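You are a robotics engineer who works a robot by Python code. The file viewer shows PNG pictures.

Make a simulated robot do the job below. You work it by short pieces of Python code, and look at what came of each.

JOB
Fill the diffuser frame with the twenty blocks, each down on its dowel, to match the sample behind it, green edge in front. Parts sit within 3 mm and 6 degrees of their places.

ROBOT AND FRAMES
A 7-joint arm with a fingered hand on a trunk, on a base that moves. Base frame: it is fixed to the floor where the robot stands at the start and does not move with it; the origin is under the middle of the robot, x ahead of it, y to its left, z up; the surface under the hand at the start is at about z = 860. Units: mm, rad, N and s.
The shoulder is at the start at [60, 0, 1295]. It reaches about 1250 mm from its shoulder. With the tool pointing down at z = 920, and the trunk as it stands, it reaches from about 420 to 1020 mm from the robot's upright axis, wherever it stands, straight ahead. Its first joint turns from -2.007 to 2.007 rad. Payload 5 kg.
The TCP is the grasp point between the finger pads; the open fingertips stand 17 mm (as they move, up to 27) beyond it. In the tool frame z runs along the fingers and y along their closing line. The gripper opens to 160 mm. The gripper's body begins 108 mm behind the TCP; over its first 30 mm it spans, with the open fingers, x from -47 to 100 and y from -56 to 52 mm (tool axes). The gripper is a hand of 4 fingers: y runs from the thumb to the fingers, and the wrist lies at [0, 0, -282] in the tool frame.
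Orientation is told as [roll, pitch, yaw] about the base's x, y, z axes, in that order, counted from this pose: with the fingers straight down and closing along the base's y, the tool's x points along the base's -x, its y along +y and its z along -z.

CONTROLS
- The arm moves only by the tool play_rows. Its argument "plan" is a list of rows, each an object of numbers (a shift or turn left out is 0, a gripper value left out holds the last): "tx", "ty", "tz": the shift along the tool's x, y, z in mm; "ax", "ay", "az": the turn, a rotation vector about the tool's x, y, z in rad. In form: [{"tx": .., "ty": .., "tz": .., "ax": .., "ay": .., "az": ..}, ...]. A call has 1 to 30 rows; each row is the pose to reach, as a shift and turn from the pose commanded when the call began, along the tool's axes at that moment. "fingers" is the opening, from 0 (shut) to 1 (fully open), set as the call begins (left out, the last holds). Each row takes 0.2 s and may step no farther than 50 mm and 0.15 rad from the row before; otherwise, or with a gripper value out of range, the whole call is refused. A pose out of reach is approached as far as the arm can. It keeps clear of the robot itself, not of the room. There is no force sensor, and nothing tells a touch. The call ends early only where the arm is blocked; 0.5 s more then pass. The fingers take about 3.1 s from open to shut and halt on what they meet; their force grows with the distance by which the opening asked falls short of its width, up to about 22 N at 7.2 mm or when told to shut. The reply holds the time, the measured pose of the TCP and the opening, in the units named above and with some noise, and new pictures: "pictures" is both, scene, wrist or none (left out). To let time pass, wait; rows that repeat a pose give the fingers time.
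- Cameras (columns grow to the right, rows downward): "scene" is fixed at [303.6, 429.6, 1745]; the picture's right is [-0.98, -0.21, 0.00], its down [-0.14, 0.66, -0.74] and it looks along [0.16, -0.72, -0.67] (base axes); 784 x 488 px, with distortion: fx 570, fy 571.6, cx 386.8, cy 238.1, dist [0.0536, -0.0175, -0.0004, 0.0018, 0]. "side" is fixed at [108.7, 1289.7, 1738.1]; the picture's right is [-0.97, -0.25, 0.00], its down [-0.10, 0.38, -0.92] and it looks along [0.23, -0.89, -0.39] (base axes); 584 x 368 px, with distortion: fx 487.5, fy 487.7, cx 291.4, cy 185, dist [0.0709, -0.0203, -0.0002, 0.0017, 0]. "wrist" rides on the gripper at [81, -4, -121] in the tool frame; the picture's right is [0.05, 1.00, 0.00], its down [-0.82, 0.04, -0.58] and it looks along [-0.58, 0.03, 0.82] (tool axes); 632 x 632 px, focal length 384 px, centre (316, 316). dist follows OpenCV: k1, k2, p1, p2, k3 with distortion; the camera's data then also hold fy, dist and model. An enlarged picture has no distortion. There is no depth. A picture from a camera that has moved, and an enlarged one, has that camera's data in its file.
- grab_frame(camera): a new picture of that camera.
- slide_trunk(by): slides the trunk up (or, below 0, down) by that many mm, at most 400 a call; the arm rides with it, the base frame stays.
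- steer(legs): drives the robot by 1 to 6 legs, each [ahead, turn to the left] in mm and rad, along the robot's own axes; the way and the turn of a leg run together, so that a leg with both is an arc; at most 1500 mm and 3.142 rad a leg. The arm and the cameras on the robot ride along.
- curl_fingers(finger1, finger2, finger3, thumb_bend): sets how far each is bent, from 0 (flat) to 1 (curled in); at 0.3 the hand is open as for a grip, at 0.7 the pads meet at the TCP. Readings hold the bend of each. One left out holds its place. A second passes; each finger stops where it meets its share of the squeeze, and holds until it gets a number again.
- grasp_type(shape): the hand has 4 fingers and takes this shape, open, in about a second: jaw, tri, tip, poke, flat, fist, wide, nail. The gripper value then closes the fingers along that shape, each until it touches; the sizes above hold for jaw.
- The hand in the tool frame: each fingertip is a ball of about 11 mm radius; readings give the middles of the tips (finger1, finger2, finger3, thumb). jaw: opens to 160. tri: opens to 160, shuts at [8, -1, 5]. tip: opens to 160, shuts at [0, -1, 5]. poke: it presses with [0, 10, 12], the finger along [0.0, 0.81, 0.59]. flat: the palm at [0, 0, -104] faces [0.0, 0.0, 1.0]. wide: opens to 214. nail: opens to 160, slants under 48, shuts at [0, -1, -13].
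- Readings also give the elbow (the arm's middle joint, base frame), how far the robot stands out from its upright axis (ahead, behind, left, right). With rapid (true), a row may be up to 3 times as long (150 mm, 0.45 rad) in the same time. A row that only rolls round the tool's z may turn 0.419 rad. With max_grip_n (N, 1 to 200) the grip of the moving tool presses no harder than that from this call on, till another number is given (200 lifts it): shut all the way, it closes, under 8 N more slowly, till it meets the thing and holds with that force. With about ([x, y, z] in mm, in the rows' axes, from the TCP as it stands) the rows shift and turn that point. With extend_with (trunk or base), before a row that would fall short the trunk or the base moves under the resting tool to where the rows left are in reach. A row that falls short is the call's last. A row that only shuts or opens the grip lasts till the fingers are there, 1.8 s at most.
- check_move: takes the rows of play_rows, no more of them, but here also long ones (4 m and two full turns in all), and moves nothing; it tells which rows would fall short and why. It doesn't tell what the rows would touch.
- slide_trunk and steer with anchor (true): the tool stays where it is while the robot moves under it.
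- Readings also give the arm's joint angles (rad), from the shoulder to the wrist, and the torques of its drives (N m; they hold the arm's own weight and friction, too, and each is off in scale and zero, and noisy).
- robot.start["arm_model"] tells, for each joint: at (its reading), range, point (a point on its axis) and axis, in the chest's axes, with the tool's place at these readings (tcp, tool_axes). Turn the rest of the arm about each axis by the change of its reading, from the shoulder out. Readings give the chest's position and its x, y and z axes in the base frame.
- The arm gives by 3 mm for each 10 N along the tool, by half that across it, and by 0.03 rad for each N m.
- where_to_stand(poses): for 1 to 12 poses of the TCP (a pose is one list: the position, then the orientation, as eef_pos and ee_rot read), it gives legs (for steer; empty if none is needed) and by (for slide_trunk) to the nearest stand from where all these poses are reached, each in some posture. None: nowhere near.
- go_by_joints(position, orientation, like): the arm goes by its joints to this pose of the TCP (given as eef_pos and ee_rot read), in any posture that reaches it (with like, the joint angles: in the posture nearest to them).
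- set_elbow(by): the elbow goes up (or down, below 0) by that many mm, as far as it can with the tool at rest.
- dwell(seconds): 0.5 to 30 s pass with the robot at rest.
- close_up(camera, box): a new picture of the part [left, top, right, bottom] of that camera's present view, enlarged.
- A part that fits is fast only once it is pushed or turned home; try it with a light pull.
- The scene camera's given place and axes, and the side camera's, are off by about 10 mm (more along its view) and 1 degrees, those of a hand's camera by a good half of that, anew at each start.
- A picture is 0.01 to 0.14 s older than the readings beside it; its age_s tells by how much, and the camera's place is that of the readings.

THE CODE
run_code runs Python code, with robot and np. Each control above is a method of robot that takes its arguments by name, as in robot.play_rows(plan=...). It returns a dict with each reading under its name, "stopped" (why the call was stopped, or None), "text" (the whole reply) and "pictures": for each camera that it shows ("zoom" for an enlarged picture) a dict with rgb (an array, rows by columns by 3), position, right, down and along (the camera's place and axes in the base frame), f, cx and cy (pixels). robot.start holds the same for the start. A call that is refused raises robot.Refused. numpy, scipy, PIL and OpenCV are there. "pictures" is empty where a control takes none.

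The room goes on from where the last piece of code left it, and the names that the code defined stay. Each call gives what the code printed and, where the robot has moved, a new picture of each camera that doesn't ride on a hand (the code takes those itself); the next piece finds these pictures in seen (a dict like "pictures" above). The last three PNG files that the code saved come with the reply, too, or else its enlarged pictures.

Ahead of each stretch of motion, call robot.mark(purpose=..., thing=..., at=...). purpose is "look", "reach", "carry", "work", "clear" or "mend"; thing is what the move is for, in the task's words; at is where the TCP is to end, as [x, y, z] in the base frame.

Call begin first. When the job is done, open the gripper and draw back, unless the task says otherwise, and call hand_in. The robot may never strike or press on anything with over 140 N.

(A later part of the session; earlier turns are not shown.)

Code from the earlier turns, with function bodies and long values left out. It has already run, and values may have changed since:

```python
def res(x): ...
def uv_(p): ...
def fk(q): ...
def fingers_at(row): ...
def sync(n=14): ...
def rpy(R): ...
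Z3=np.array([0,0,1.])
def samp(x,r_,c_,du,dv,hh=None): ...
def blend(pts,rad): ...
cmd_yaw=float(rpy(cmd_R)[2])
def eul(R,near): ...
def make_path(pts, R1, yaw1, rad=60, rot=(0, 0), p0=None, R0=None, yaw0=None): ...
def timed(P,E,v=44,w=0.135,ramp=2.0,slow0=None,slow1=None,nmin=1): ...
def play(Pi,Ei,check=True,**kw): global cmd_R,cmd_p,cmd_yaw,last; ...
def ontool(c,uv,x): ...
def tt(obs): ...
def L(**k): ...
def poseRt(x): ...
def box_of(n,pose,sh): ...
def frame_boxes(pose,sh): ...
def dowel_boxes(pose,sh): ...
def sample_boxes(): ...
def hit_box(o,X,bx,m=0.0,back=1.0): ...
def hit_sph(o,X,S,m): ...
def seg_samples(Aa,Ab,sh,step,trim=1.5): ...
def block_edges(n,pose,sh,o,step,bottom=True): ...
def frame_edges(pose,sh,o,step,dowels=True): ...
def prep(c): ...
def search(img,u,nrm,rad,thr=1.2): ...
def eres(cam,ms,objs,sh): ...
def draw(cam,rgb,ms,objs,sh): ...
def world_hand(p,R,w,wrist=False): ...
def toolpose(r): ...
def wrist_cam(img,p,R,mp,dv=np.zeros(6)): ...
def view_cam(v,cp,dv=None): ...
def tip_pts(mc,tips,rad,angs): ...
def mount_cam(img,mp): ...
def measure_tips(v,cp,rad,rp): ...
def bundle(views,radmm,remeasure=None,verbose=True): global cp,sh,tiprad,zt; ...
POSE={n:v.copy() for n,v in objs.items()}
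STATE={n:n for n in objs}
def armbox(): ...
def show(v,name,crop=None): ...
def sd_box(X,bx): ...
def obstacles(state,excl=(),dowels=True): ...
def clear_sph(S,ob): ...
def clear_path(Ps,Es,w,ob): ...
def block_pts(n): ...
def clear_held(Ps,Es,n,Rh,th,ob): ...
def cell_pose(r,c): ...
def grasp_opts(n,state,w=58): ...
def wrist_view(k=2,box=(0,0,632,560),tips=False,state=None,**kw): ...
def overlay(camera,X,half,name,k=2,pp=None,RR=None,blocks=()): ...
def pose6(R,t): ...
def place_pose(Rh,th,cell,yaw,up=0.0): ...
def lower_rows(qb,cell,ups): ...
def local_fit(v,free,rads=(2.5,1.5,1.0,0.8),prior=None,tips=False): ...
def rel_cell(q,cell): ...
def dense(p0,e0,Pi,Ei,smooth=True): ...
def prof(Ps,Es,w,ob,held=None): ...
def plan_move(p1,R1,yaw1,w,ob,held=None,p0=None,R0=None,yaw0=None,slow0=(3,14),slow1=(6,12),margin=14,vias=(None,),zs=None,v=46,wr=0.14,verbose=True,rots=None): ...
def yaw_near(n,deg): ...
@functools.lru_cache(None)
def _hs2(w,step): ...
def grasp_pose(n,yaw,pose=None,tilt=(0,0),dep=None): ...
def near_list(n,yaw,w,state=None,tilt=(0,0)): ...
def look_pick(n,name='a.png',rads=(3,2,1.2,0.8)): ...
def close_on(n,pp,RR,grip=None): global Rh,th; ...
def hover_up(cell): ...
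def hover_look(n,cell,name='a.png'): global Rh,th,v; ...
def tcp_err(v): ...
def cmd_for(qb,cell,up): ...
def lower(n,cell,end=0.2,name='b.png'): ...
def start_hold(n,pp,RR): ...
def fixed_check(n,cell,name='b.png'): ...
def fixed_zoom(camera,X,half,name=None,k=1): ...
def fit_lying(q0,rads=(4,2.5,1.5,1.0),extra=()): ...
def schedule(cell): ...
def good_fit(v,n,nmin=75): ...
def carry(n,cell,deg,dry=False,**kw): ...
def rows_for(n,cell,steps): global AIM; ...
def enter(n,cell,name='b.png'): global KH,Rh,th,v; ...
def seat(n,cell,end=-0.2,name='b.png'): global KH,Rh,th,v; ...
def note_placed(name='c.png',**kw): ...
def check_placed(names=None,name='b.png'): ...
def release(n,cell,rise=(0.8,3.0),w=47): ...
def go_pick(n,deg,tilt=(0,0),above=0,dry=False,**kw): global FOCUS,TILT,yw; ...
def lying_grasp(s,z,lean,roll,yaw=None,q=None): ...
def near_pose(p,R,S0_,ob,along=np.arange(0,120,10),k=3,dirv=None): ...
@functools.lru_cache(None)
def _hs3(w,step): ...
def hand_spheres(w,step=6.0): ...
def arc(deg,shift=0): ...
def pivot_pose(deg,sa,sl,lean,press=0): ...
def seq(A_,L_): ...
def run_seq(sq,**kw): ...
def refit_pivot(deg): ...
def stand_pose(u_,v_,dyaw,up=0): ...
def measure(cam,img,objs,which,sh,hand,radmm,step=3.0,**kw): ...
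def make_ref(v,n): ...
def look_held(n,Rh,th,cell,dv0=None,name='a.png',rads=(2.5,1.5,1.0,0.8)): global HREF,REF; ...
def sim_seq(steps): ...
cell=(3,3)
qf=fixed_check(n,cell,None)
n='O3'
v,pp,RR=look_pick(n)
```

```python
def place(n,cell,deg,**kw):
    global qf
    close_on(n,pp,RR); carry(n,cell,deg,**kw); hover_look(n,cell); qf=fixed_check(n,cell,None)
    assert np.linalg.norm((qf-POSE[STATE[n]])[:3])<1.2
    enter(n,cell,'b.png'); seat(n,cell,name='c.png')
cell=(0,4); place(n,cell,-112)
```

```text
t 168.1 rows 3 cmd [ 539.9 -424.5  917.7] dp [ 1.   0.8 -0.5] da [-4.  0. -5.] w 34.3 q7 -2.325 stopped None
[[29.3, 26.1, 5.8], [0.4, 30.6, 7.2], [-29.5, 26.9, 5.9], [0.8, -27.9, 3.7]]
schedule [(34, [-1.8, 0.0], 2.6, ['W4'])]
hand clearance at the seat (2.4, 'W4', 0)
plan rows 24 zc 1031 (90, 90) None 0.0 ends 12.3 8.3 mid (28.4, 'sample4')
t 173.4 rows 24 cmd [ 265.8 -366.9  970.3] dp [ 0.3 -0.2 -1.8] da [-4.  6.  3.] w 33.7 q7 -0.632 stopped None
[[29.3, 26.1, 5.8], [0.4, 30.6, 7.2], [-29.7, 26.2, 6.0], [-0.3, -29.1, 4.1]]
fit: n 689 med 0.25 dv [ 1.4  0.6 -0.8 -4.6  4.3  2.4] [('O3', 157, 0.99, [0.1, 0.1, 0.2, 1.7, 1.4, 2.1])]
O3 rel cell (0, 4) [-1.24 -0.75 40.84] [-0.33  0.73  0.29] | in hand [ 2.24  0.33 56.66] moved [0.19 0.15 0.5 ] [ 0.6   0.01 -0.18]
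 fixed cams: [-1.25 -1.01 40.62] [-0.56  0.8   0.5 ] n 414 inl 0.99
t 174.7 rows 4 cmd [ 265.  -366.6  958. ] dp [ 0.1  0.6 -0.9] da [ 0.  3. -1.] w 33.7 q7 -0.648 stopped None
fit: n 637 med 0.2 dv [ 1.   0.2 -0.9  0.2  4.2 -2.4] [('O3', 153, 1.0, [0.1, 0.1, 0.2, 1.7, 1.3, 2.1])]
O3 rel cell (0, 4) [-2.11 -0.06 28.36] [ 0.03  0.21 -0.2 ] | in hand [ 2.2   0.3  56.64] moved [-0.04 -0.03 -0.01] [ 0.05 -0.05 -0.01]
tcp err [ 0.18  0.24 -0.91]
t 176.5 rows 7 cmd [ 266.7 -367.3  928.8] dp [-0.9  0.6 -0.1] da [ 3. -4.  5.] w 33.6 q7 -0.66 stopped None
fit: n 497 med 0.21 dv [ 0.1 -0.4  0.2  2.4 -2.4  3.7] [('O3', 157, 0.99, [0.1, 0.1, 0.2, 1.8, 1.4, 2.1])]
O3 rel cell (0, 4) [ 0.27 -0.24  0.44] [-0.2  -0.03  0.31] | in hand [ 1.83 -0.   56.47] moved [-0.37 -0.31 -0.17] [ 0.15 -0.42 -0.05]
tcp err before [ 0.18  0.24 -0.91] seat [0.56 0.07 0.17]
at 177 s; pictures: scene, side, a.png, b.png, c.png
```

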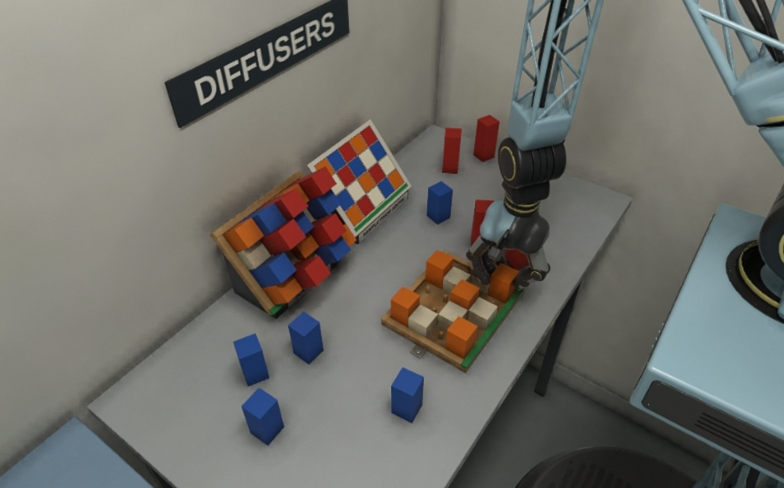

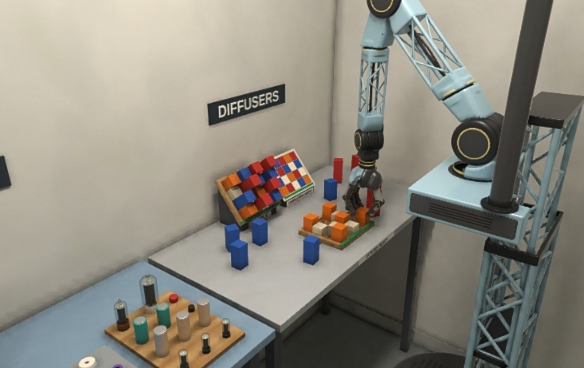

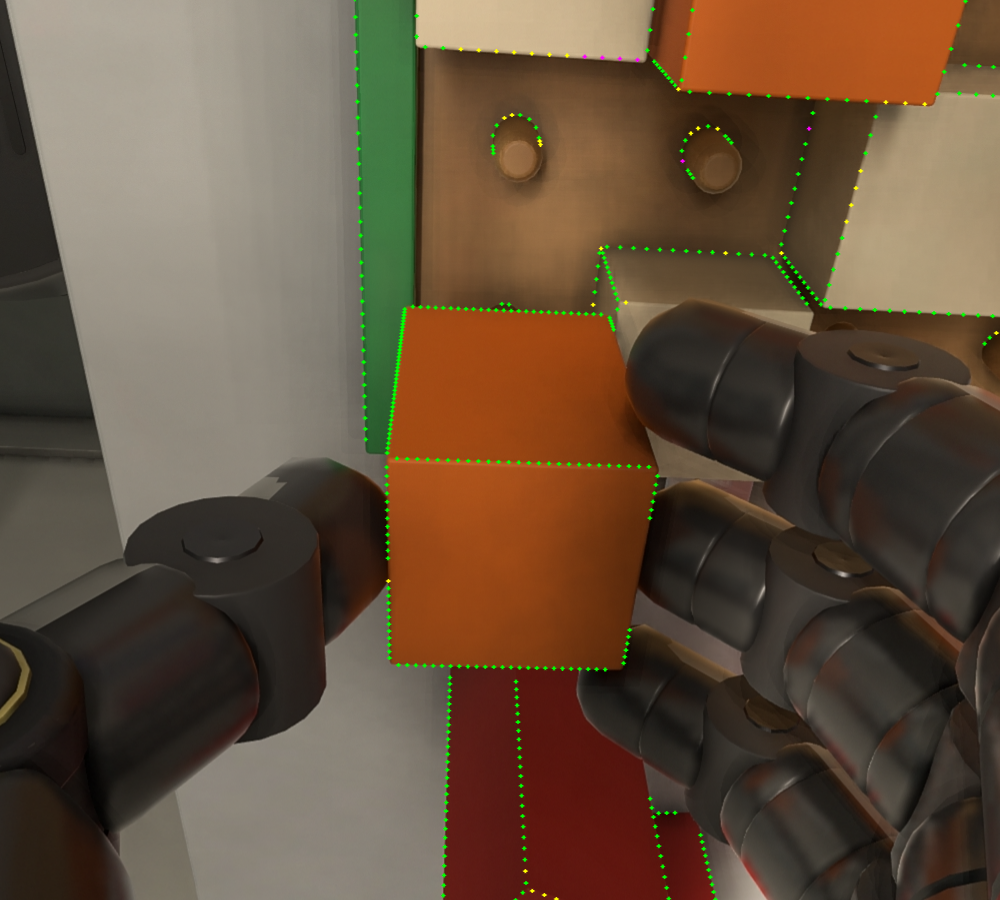

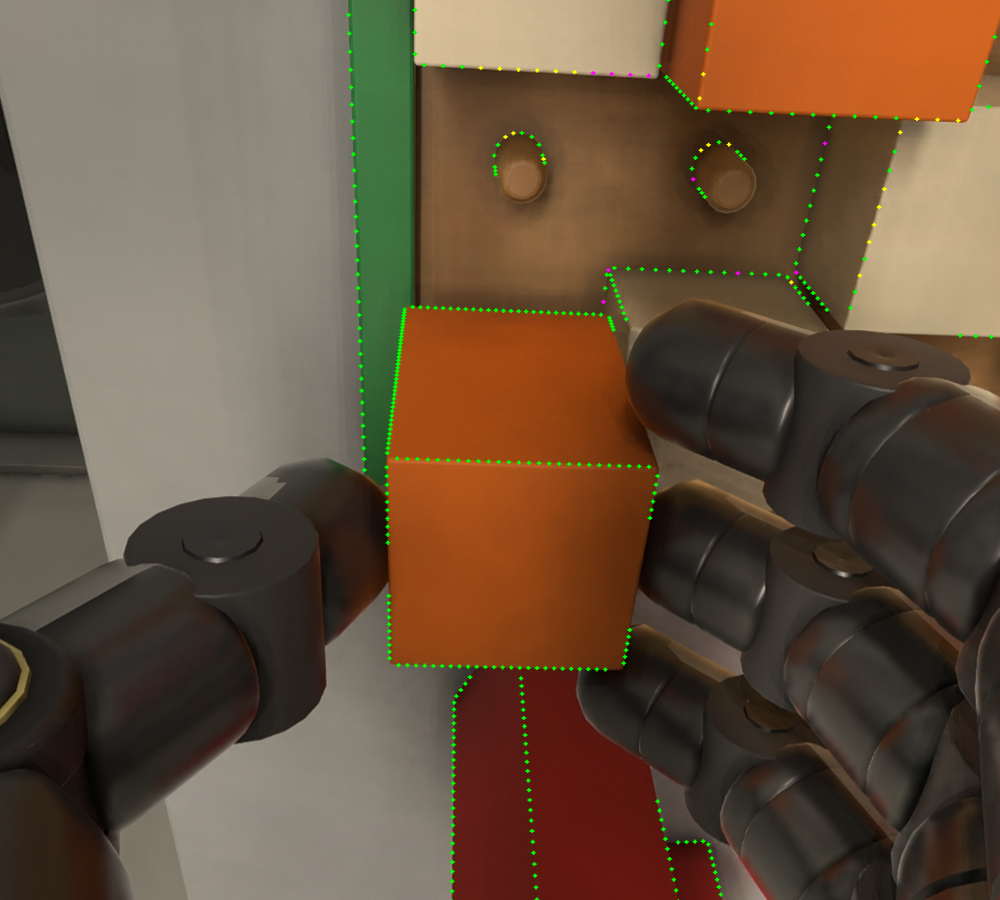

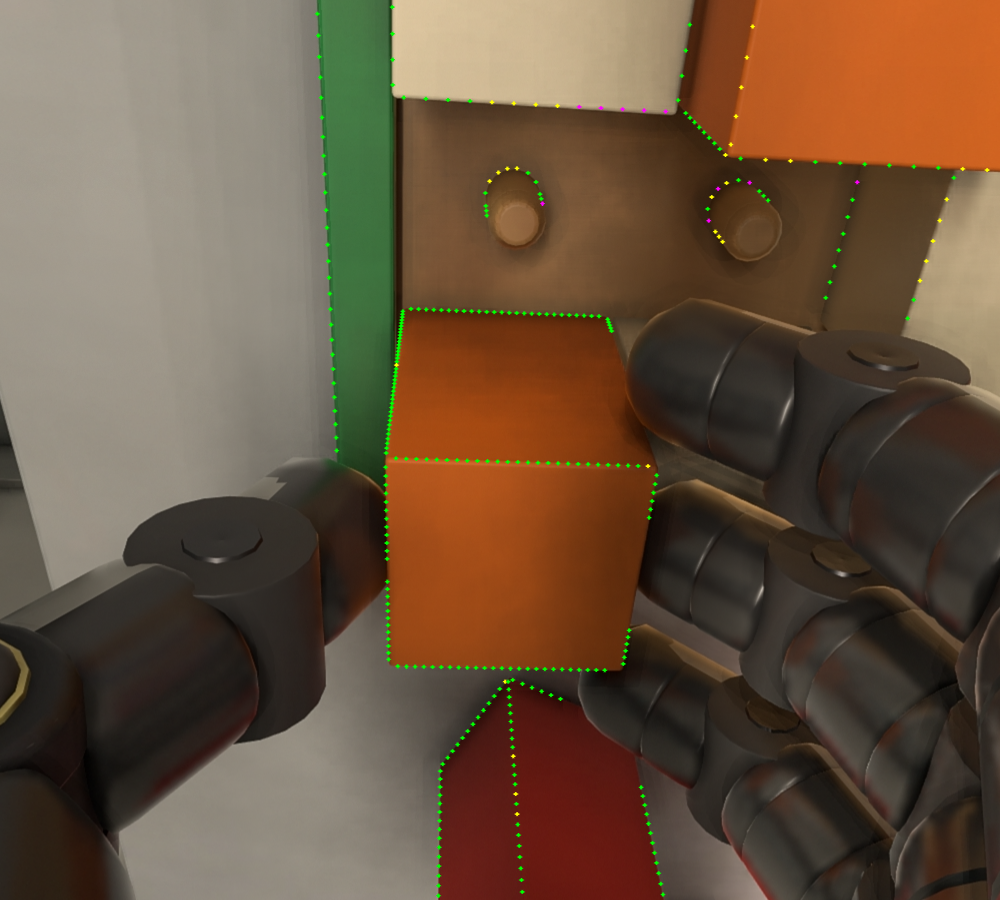

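```python
release(n,cell)
n='B5'; go_pick(n,-129); v,pp,RR=look_pick(n); note_placed()
for c in ((0,3),(1,0),(2,4),(2,2),(3,1)): print(c,[(round(a[0]),a[1][:2].round(1).tolist(),a[2],a[3]) for a in schedule(c)])
```

```text
t 178.2 rows 2 cmd [ 266.7 -367.3  931.8] dp [ 0.2 -0.7 -0.2] da [ 3. -4.  5.] w 45.4 q7 -0.66 stopped None
plan rows 12 zc 1002 (90, 90) None 0.0 ends 3.1 5.0 mid (14.8, 'R3')
t 181.0 rows 12 cmd [ 431.8 -584.5  941.1] dp [-0.5  0.8 -1. ] da [-1. -0.  0.] w 49.9 q7 -0.466 stopped None
fit: n 376 med 0.2 dv [ 1.3  1.3 -0.  -0.5  1.4 -2.2] [('B5', 242, 1.0, [0.1, 0.1, 0.0, 0.1, 0.1, 2.3])]
B5 moved [ 0.06 -0.13] -0.36 top in tool [-1.17 -0.13 -3.34] yaw err -0.23
 placed W1 (0, 2) [-0.03  0.26  0.12] yaw 0.15 n 230 inl 0.97
 placed W3 (1, 1) [0.23 0.25 0.15] yaw 0.44 n 153 inl 0.97
 placed W4 (1, 4) [-0.03 -0.18  0.09] yaw -0.02 n 139 inl 0.96
 placed W5 (2, 3) [ 0.31 -0.48 -0.  ] yaw -0.07 n 146 inl 0.98
 placed W2 (2, 0) [-0.23 -0.25  0.01] yaw 0.27 n 271 inl 0.99
 placed O1 (0, 0) [-0.14 -0.46  0.04] yaw 0.22 n 306 inl 1.0
 placed O4 (1, 2) [ 0.38  0.01 -0.08] yaw 0.43 n 224 inl 1.0
 placed O2 (3, 0) [ 0.17 -0.55 -0.11] yaw 0.62 n 254 inl 0.99
 placed O5 (3, 3) [ 0.38 -0.04 -0.17] yaw 0.24 n 321 inl 0.94
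 placed O3 (0, 4) [ 0.28 -0.42 -0.04] yaw 0.56 n 335 inl 0.93
(0, 3) [(59, [-1.3, 1.5], 2.6, ['O4', 'O3']), (34, [-1.0, -1.0], 2.04, ['W1', 'W4'])]
(1, 0) [(59, [1.7, 0.0], 2.6, ['O1']), (34, [-0.9, 0.9], 1.48, ['W3', 'W2'])]
(2, 4) [(59, [-1.3, 0.0], 2.6, ['O5']), (34, [1.7, -2.2], 2.59, ['W4', 'W5'])]
(2, 2) [(59, [2.2, 1.7], 2.6, ['O4', 'O5']), (34, [2.0, 1.3], 2.6, ['W3', 'W5'])]
(3, 1) [(59, [0.0, -2.4], 2.59, ['O2']), (34, [1.4, 0.0], 2.6, ['W2'])]
at 181 s; pictures: scene, side, a.png, c.png
```

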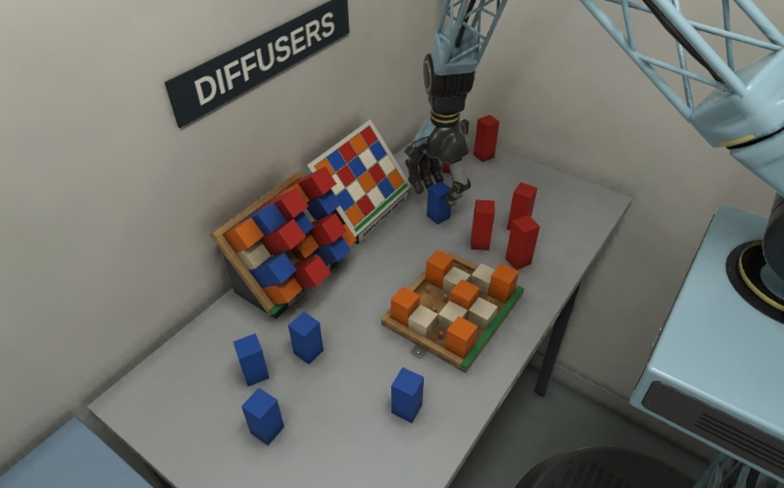

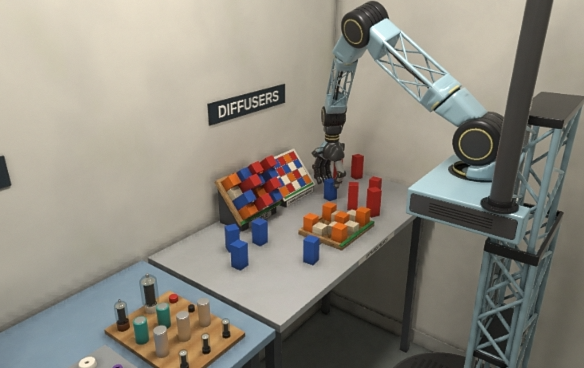

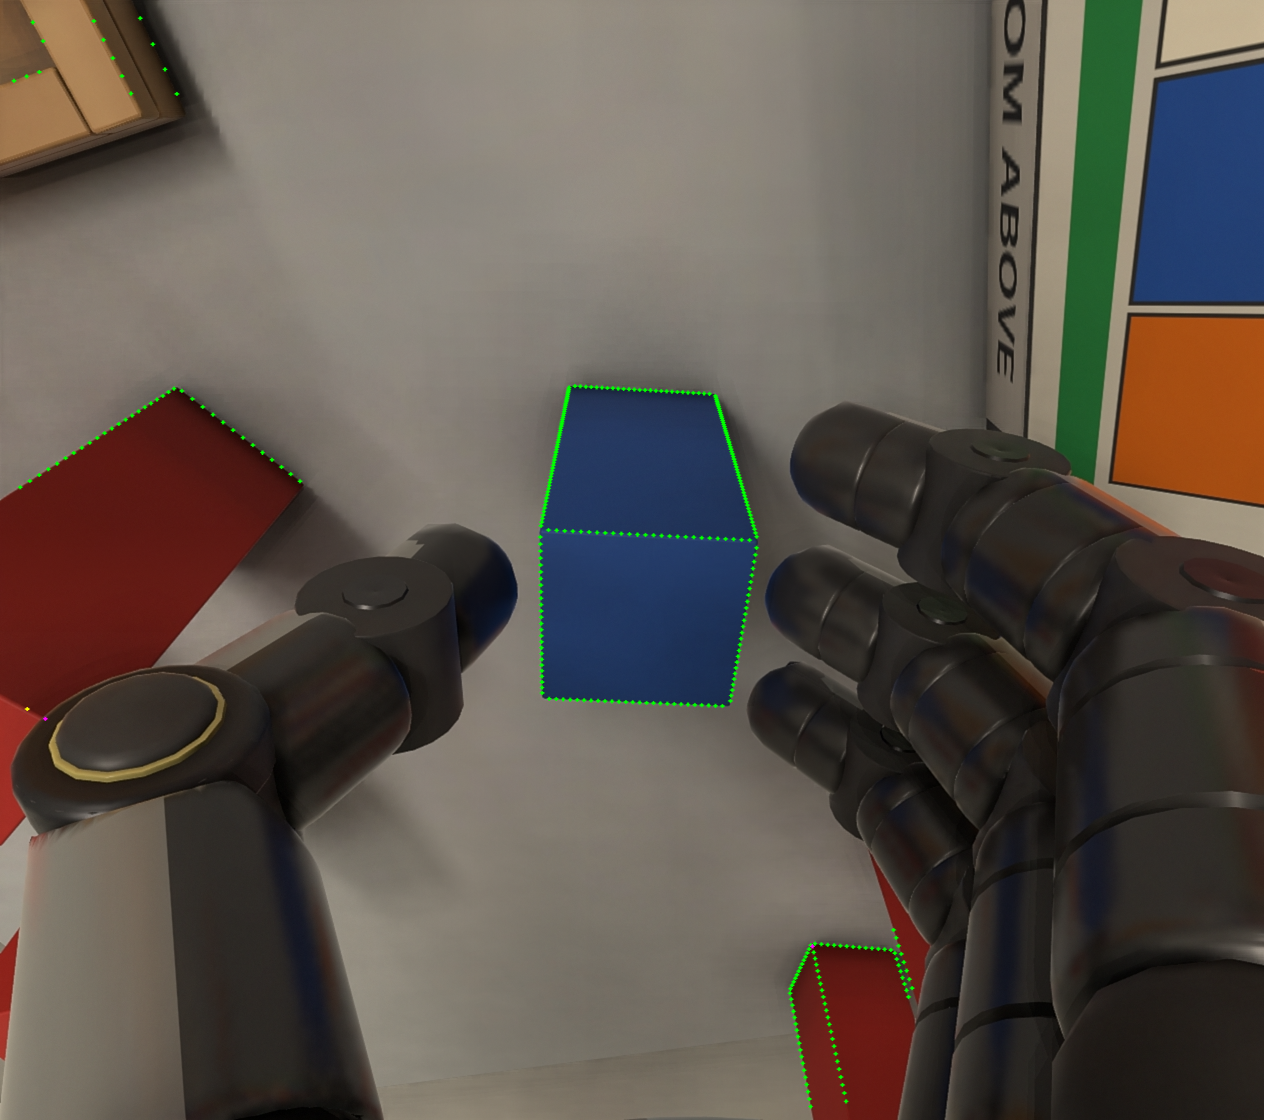

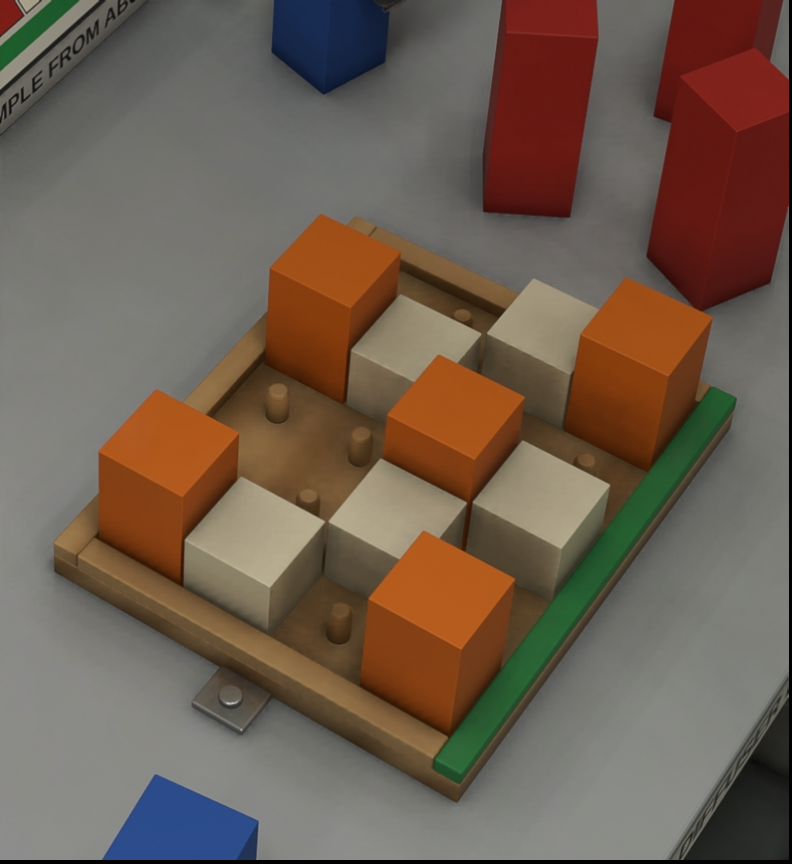

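```python
print(n)
cell=(0,3); place(n,cell,-112)
```

```text
B5
t 182.0 rows 3 cmd [ 431.2 -585.5  941.4] dp [ 0.8 -0.2 -1.7] da [-3.  1.  5.] w 34.9 q7 -0.469 stopped None
[[30.8, 26.1, 6.4], [1.2, 30.2, 7.3], [-29.6, 27.0, 5.0], [-0.5, -27.9, 2.5]]
schedule [(59, [-1.3, 1.5], 2.6, ['O4', 'O3']), (34, [-1.0, -1.0], 2.04, ['W1', 'W4'])]
hand clearance at the seat (2.8, 'O4', 0)
plan rows 15 zc 1069 (90, 90) None 0.0 ends 25.4 8.1 mid (19.0, 'R3')
t 185.5 rows 15 cmd [ 282.5 -328.  1020.1] dp [ 0.8 -0.8 -0.1] da [-1.  2.  3.] w 34.9 q7 -0.524 stopped None
[[29.8, 27.5, 6.2], [1.2, 30.2, 7.3], [-29.6, 27.0, 5.0], [0.1, -30.1, 4.7]]
fit: n 1008 med 0.3 dv [ 0.1  0.  -0.6 -1.4  2.   2.4] [('B5', 198, 0.98, [0.1, 0.1, 0.2, 1.1, 1.1, 2.0])]
B5 rel cell (0, 3) [-2.09  0.76 67.19] [-0.42  0.49  0.  ] | in hand [ 0.2  -0.07 80.29] moved [ 0.2  -0.26 -0.91] [ 0.42 -0.31  0.14]
 fixed cams: [-2.17  0.62 66.9 ] [-0.47  0.63  0.13] n 533 inl 0.99
t 186.8 rows 4 cmd [ 282.  -328.4 1006.3] dp [-0.4  0.  -0.1] da [-5.  1.  3.] w 32.8 q7 -0.569 stopped None
fit: n 984 med 0.31 dv [ 1.   0.1 -0.5 -2.6  3.2  1.2] [('B5', 187, 0.99, [0.1, 0.1, 0.2, 1.1, 1.1, 2.0])]
B5 rel cell (0, 3) [-1.43  0.78 53.35] [-0.1  0.5 -0. ] | in hand [ 0.29 -0.45 80.4 ] moved [ 0.09 -0.38  0.11] [0.43 0.05 0.  ]
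tcp err [ 0.35 -0.46 -0.53]
t 189.5 rows 11 cmd [ 282.3 -329.9  952.3] dp [1.1 0.2 0.3] da [2. 2. 2.] w 34.4 q7 -0.654 stopped None
fit: n 678 med 0.32 dv [ 1.1 -0.6 -0.2  0.2  0.2  0.2] [('B5', 122, 0.98, [0.3, 0.3, 0.2, 2.5, 3.7, 2.3])]
B5 rel cell (0, 3) [ 0.26 -0.    0.33] [ 0.03 -0.1  -0.02] | in hand [ 0.29 -1.09 79.74] moved [ 0.   -0.64 -0.66] [-0.06 -0.08 -0.  ]
tcp err before [ 0.35 -0.46 -0.53] seat [ 1.08 -0.55 -0.22]
at 189 s; pictures: scene, side, a.png, b.png, c.png
```

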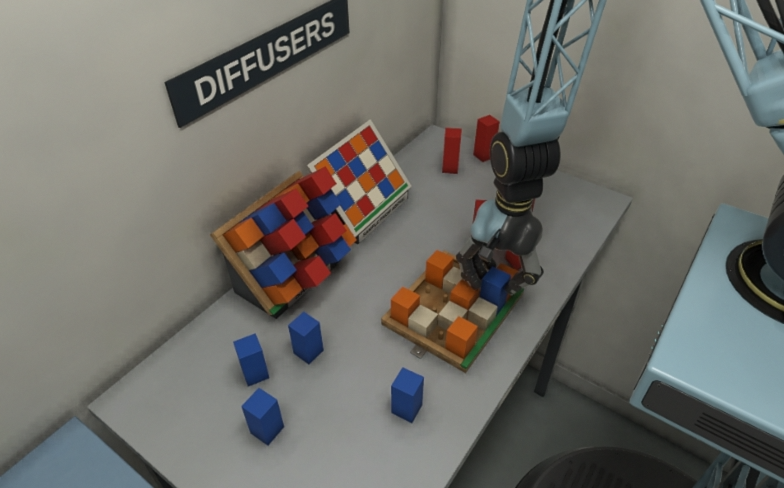

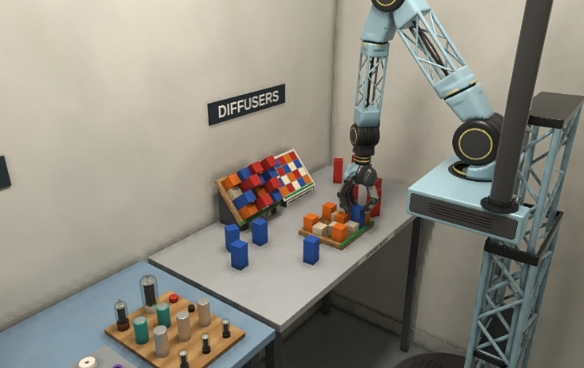

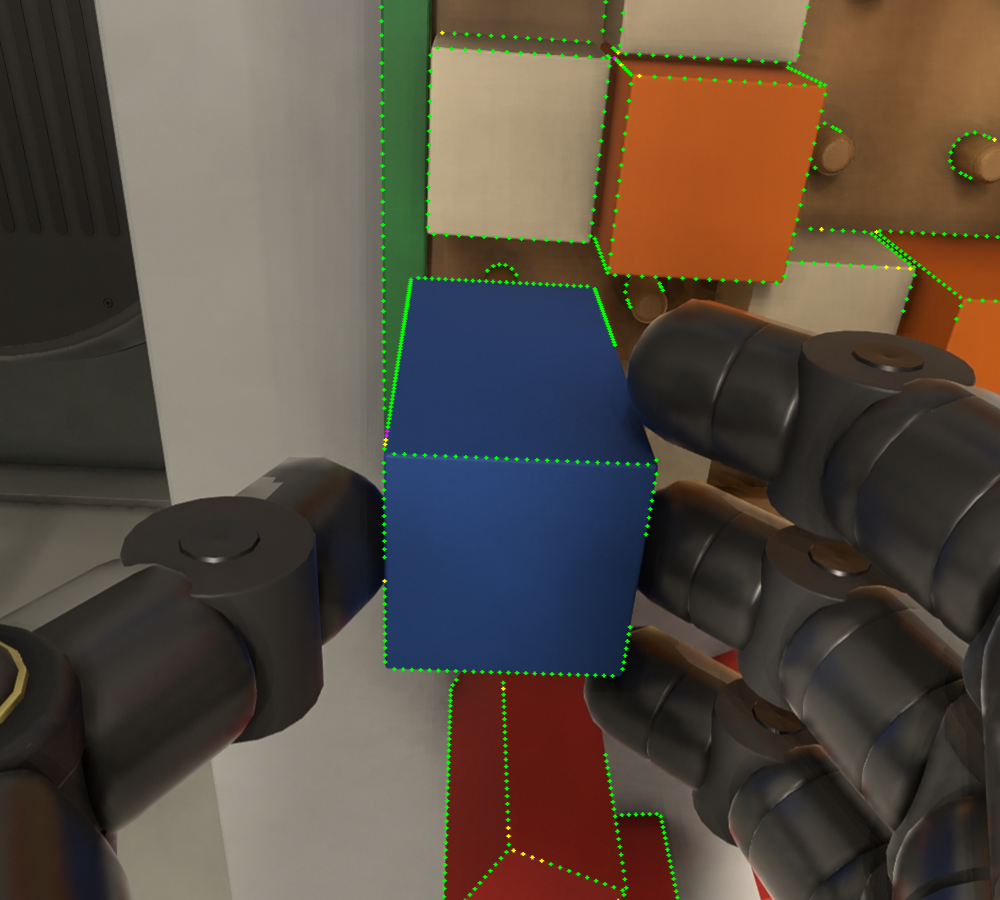

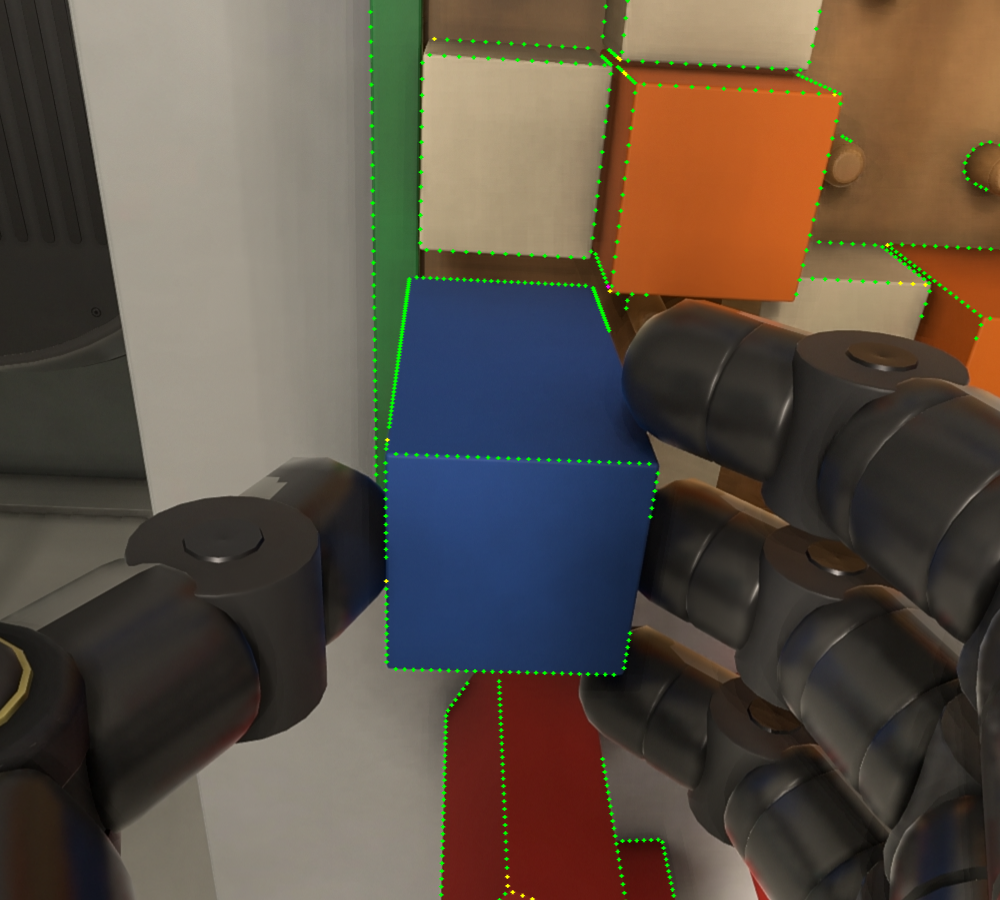

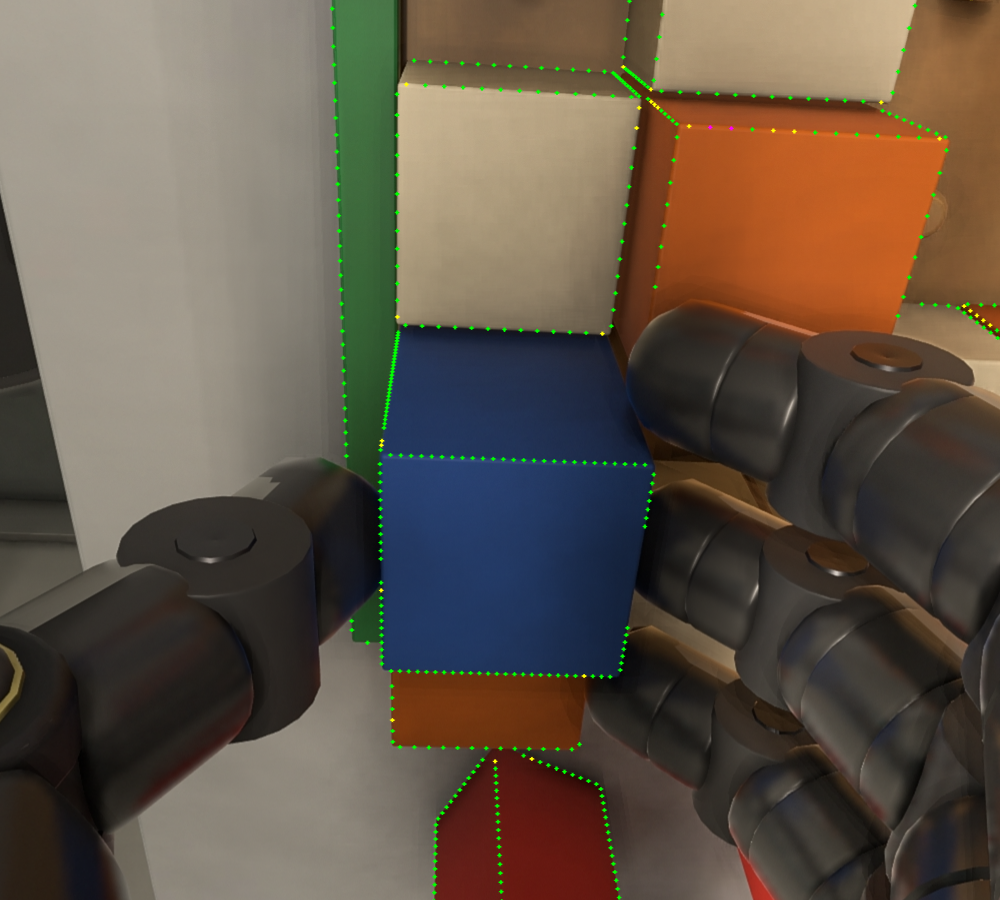

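```python
release(n,cell); n='B4'; go_pick(n,-105); v,pp,RR=look_pick(n); note_placed()
```

```text
t 191.2 rows 2 cmd [ 282.3 -329.9  955.3] dp [ 1.   0.6 -2.4] da [2. 2. 4.] w 46.6 q7 -0.653 stopped None
plan rows 12 zc 992 (90, 90) None 0.0 ends 3.1 4.8 mid (20.0, 'B5')
t 194.0 rows 12 cmd [402.1 -81.5 941.1] dp [-0.5  0.5  0.6] da [ 0. -3.  1.] w 52.5 q7 0.042 stopped None
fit: n 937 med 0.24 dv [-0.5 -0.1  0.3 -0.9 -2.4 -0.7] [('B4', 242, 0.99, [0.1, 0.1, 0.0, 0.1, 0.1, 2.3])]
B4 moved [-0.06 -0.12] -0.42 top in tool [ 0.5  -0.15 -3.03] yaw err -0.37
 placed W1 (0, 2) [-0.06  0.26  0.14] yaw 0.09 n 230 inl 0.94
 placed W3 (1, 1) [0.17 0.33 0.26] yaw 0.45 n 56 inl 1.0
 placed W4 (1, 4) [ 0.07 -0.28 -0.  ] yaw -0.33 n 64 inl 0.97
 placed W5 (2, 3) [ 0.22 -0.44  0.09] yaw 0.05 n 74 inl 0.97
 placed W2 (2, 0) [-0.35 -0.01  0.16] yaw 0.21 n 72 inl 0.91
 placed O1 (0, 0) [-0.23 -0.45  0.12] yaw 0.37 n 204 inl 1.0
 placed O4 (1, 2) [ 0.37  0.02 -0.03] yaw 0.31 n 223 inl 0.99
 placed O2 (3, 0) [-0.09 -0.06  0.13] yaw 0.97 n 47 inl 0.75
 placed O5 (3, 3) [ 0.38  0.24 -0.05] yaw 0.55 n 36 inl 0.88
 placed O3 (0, 4) [ 0.24 -0.51  0.05] yaw 0.81 n 126 inl 0.99
 placed B5 (0, 3) [ 0.23 -0.2   0.12] yaw 0.28 n 330 inl 0.98
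   !!! check O2
at 194 s; pictures: scene, side, a.png, c.png
```

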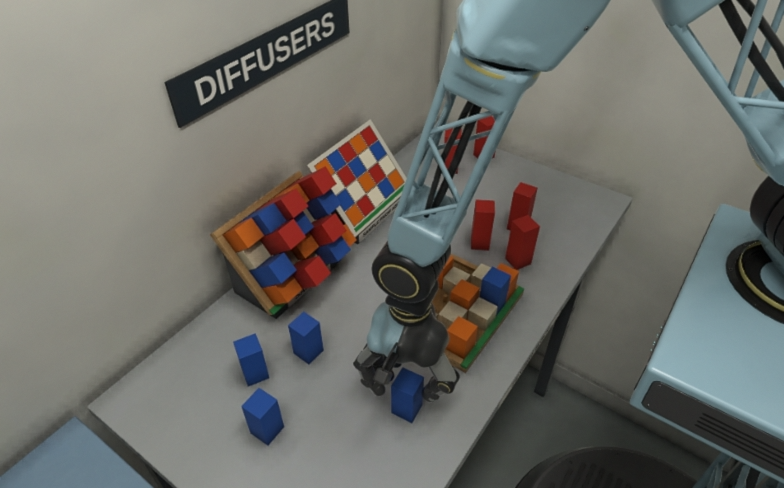

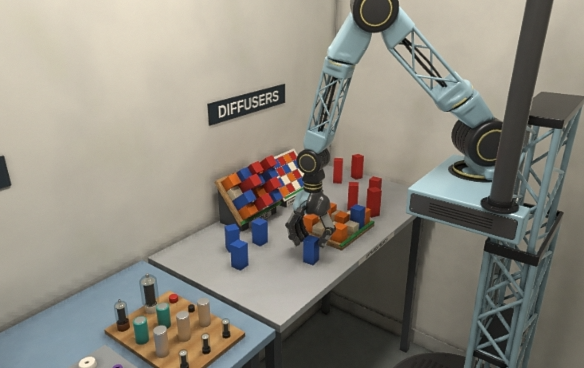

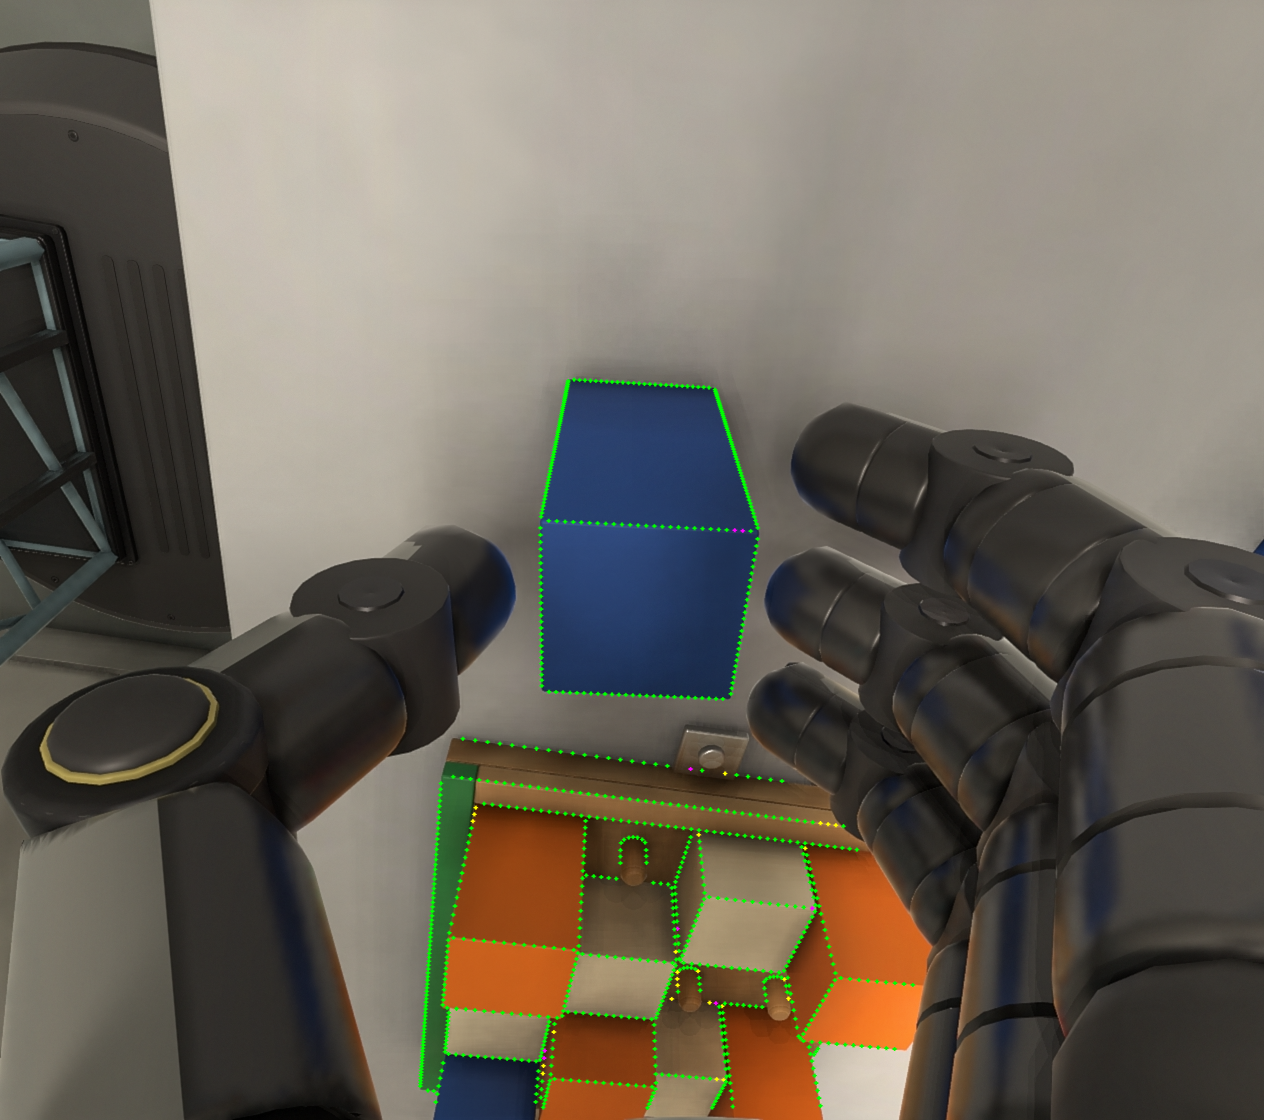

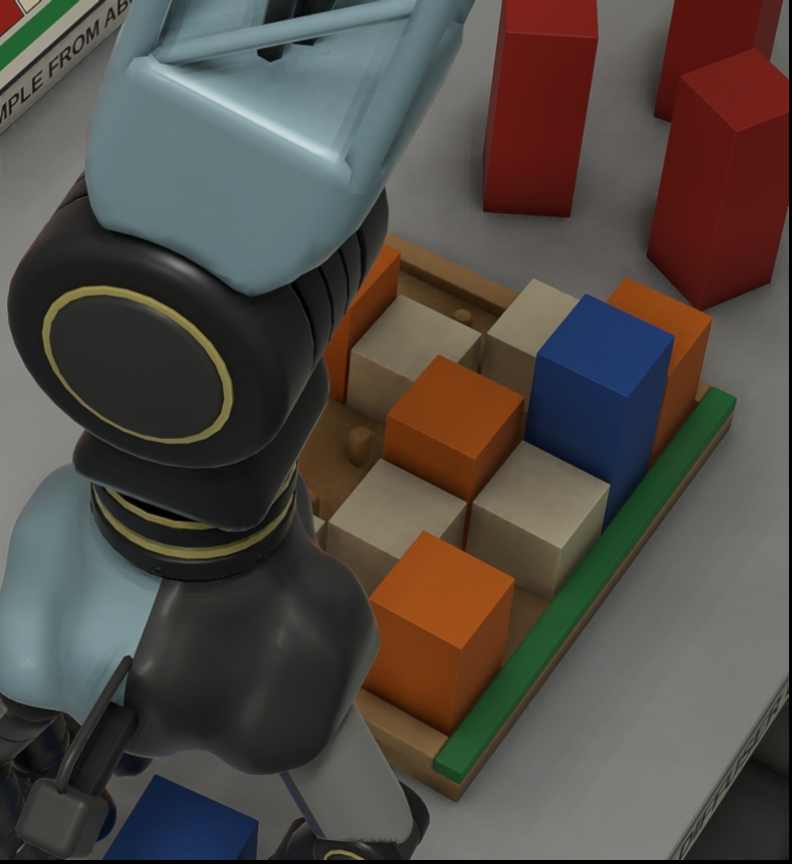

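```python
cell=(1,0); place(n,cell,-112)
```

```text
t 195.1 rows 3 cmd [402.3 -81.1 941.1] dp [0.1 1.2 0.1] da [-4.  1.  1.] w 38.1 q7 0.049 stopped None
[[29.7, 27.8, 5.6], [0.2, 30.6, 5.9], [-30.2, 26.6, 5.8], [-0.3, -30.6, 3.1]]
schedule [(59, [1.6, 0.0], 2.58, ['O1']), (34, [-0.9, 0.9], 1.48, ['W3', 'W2'])]
hand clearance at the seat (3.7, 'O1', 0)
plan rows 11 zc 1045 (90, 90) None 0.0 ends 94.2 8.2 mid (32.3, 'O1')
t 197.8 rows 11 cmd [ 369.5 -232.9 1020.2] dp [0.2 1.1 0.5] da [-2.  2.  3.] w 33.6 q7 -0.112 stopped None
[[30.2, 24.7, 5.9], [-0.5, 29.8, 6.9], [-30.1, 24.8, 6.1], [-0.3, -30.4, 3.9]]
fit: n 907 med 0.28 dv [ 0.4  0.3 -0.1 -1.5  2.9  2.1] [('B4', 192, 0.99, [0.1, 0.1, 0.2, 1.3, 1.1, 2.2])]
B4 rel cell (1, 0) [ 0.66 -0.17 67.17] [0.19 0.4  0.13] | in hand [ 0.4  -0.09 80.85] moved [ 0.4  -0.28 -0.34] [ 0.27  0.33 -0.01]
 fixed cams: [ 0.84 -0.36 66.86] [0.02 0.33 0.41] n 531 inl 0.99
t 199.1 rows 4 cmd [ 369.5 -232.8 1006.9] dp [-0.9 -0.1 -1.3] da [-2. -0.  4.] w 32.6 q7 -0.127 stopped None
fit: n 871 med 0.25 dv [ 0.2  0.1 -0.9  0.4  1.1  2.5] [('B4', 184, 0.98, [0.1, 0.1, 0.2, 1.3, 1.0, 2.2])]
B4 rel cell (1, 0) [ 1.64  0.15 53.  ] [ 0.16 -0.31  0.08] | in hand [ 0.55  0.26 80.95] moved [0.15 0.34 0.1 ] [-0.31  0.09  0.  ]
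tcp err [ 0.    0.18 -0.92]
t 201.8 rows 11 cmd [ 368.2 -232.2  953.1] dp [ 0.8  1.  -0.5] da [-1. -7.  4.] w 33.5 q7 -0.176 stopped None
fit: n 695 med 0.33 dv [-0.3 -0.2  0.5  0.9 -4.7  2.4] [('B4', 157, 0.95, [0.1, 0.2, 0.2, 1.5, 2.2, 2.8])]
B4 rel cell (1, 0) [0.48 1.01 1.29] [ 0.34 -0.03  0.17] | in hand [ 1.32 -0.06 80.26] moved [ 0.77 -0.31 -0.69] [ 0.23  0.19 -0.11]
tcp err before [ 0.    0.18 -0.92] seat [0.61 0.02 0.46]
at 202 s; pictures: scene, side, a.png, b.png, c.png
```

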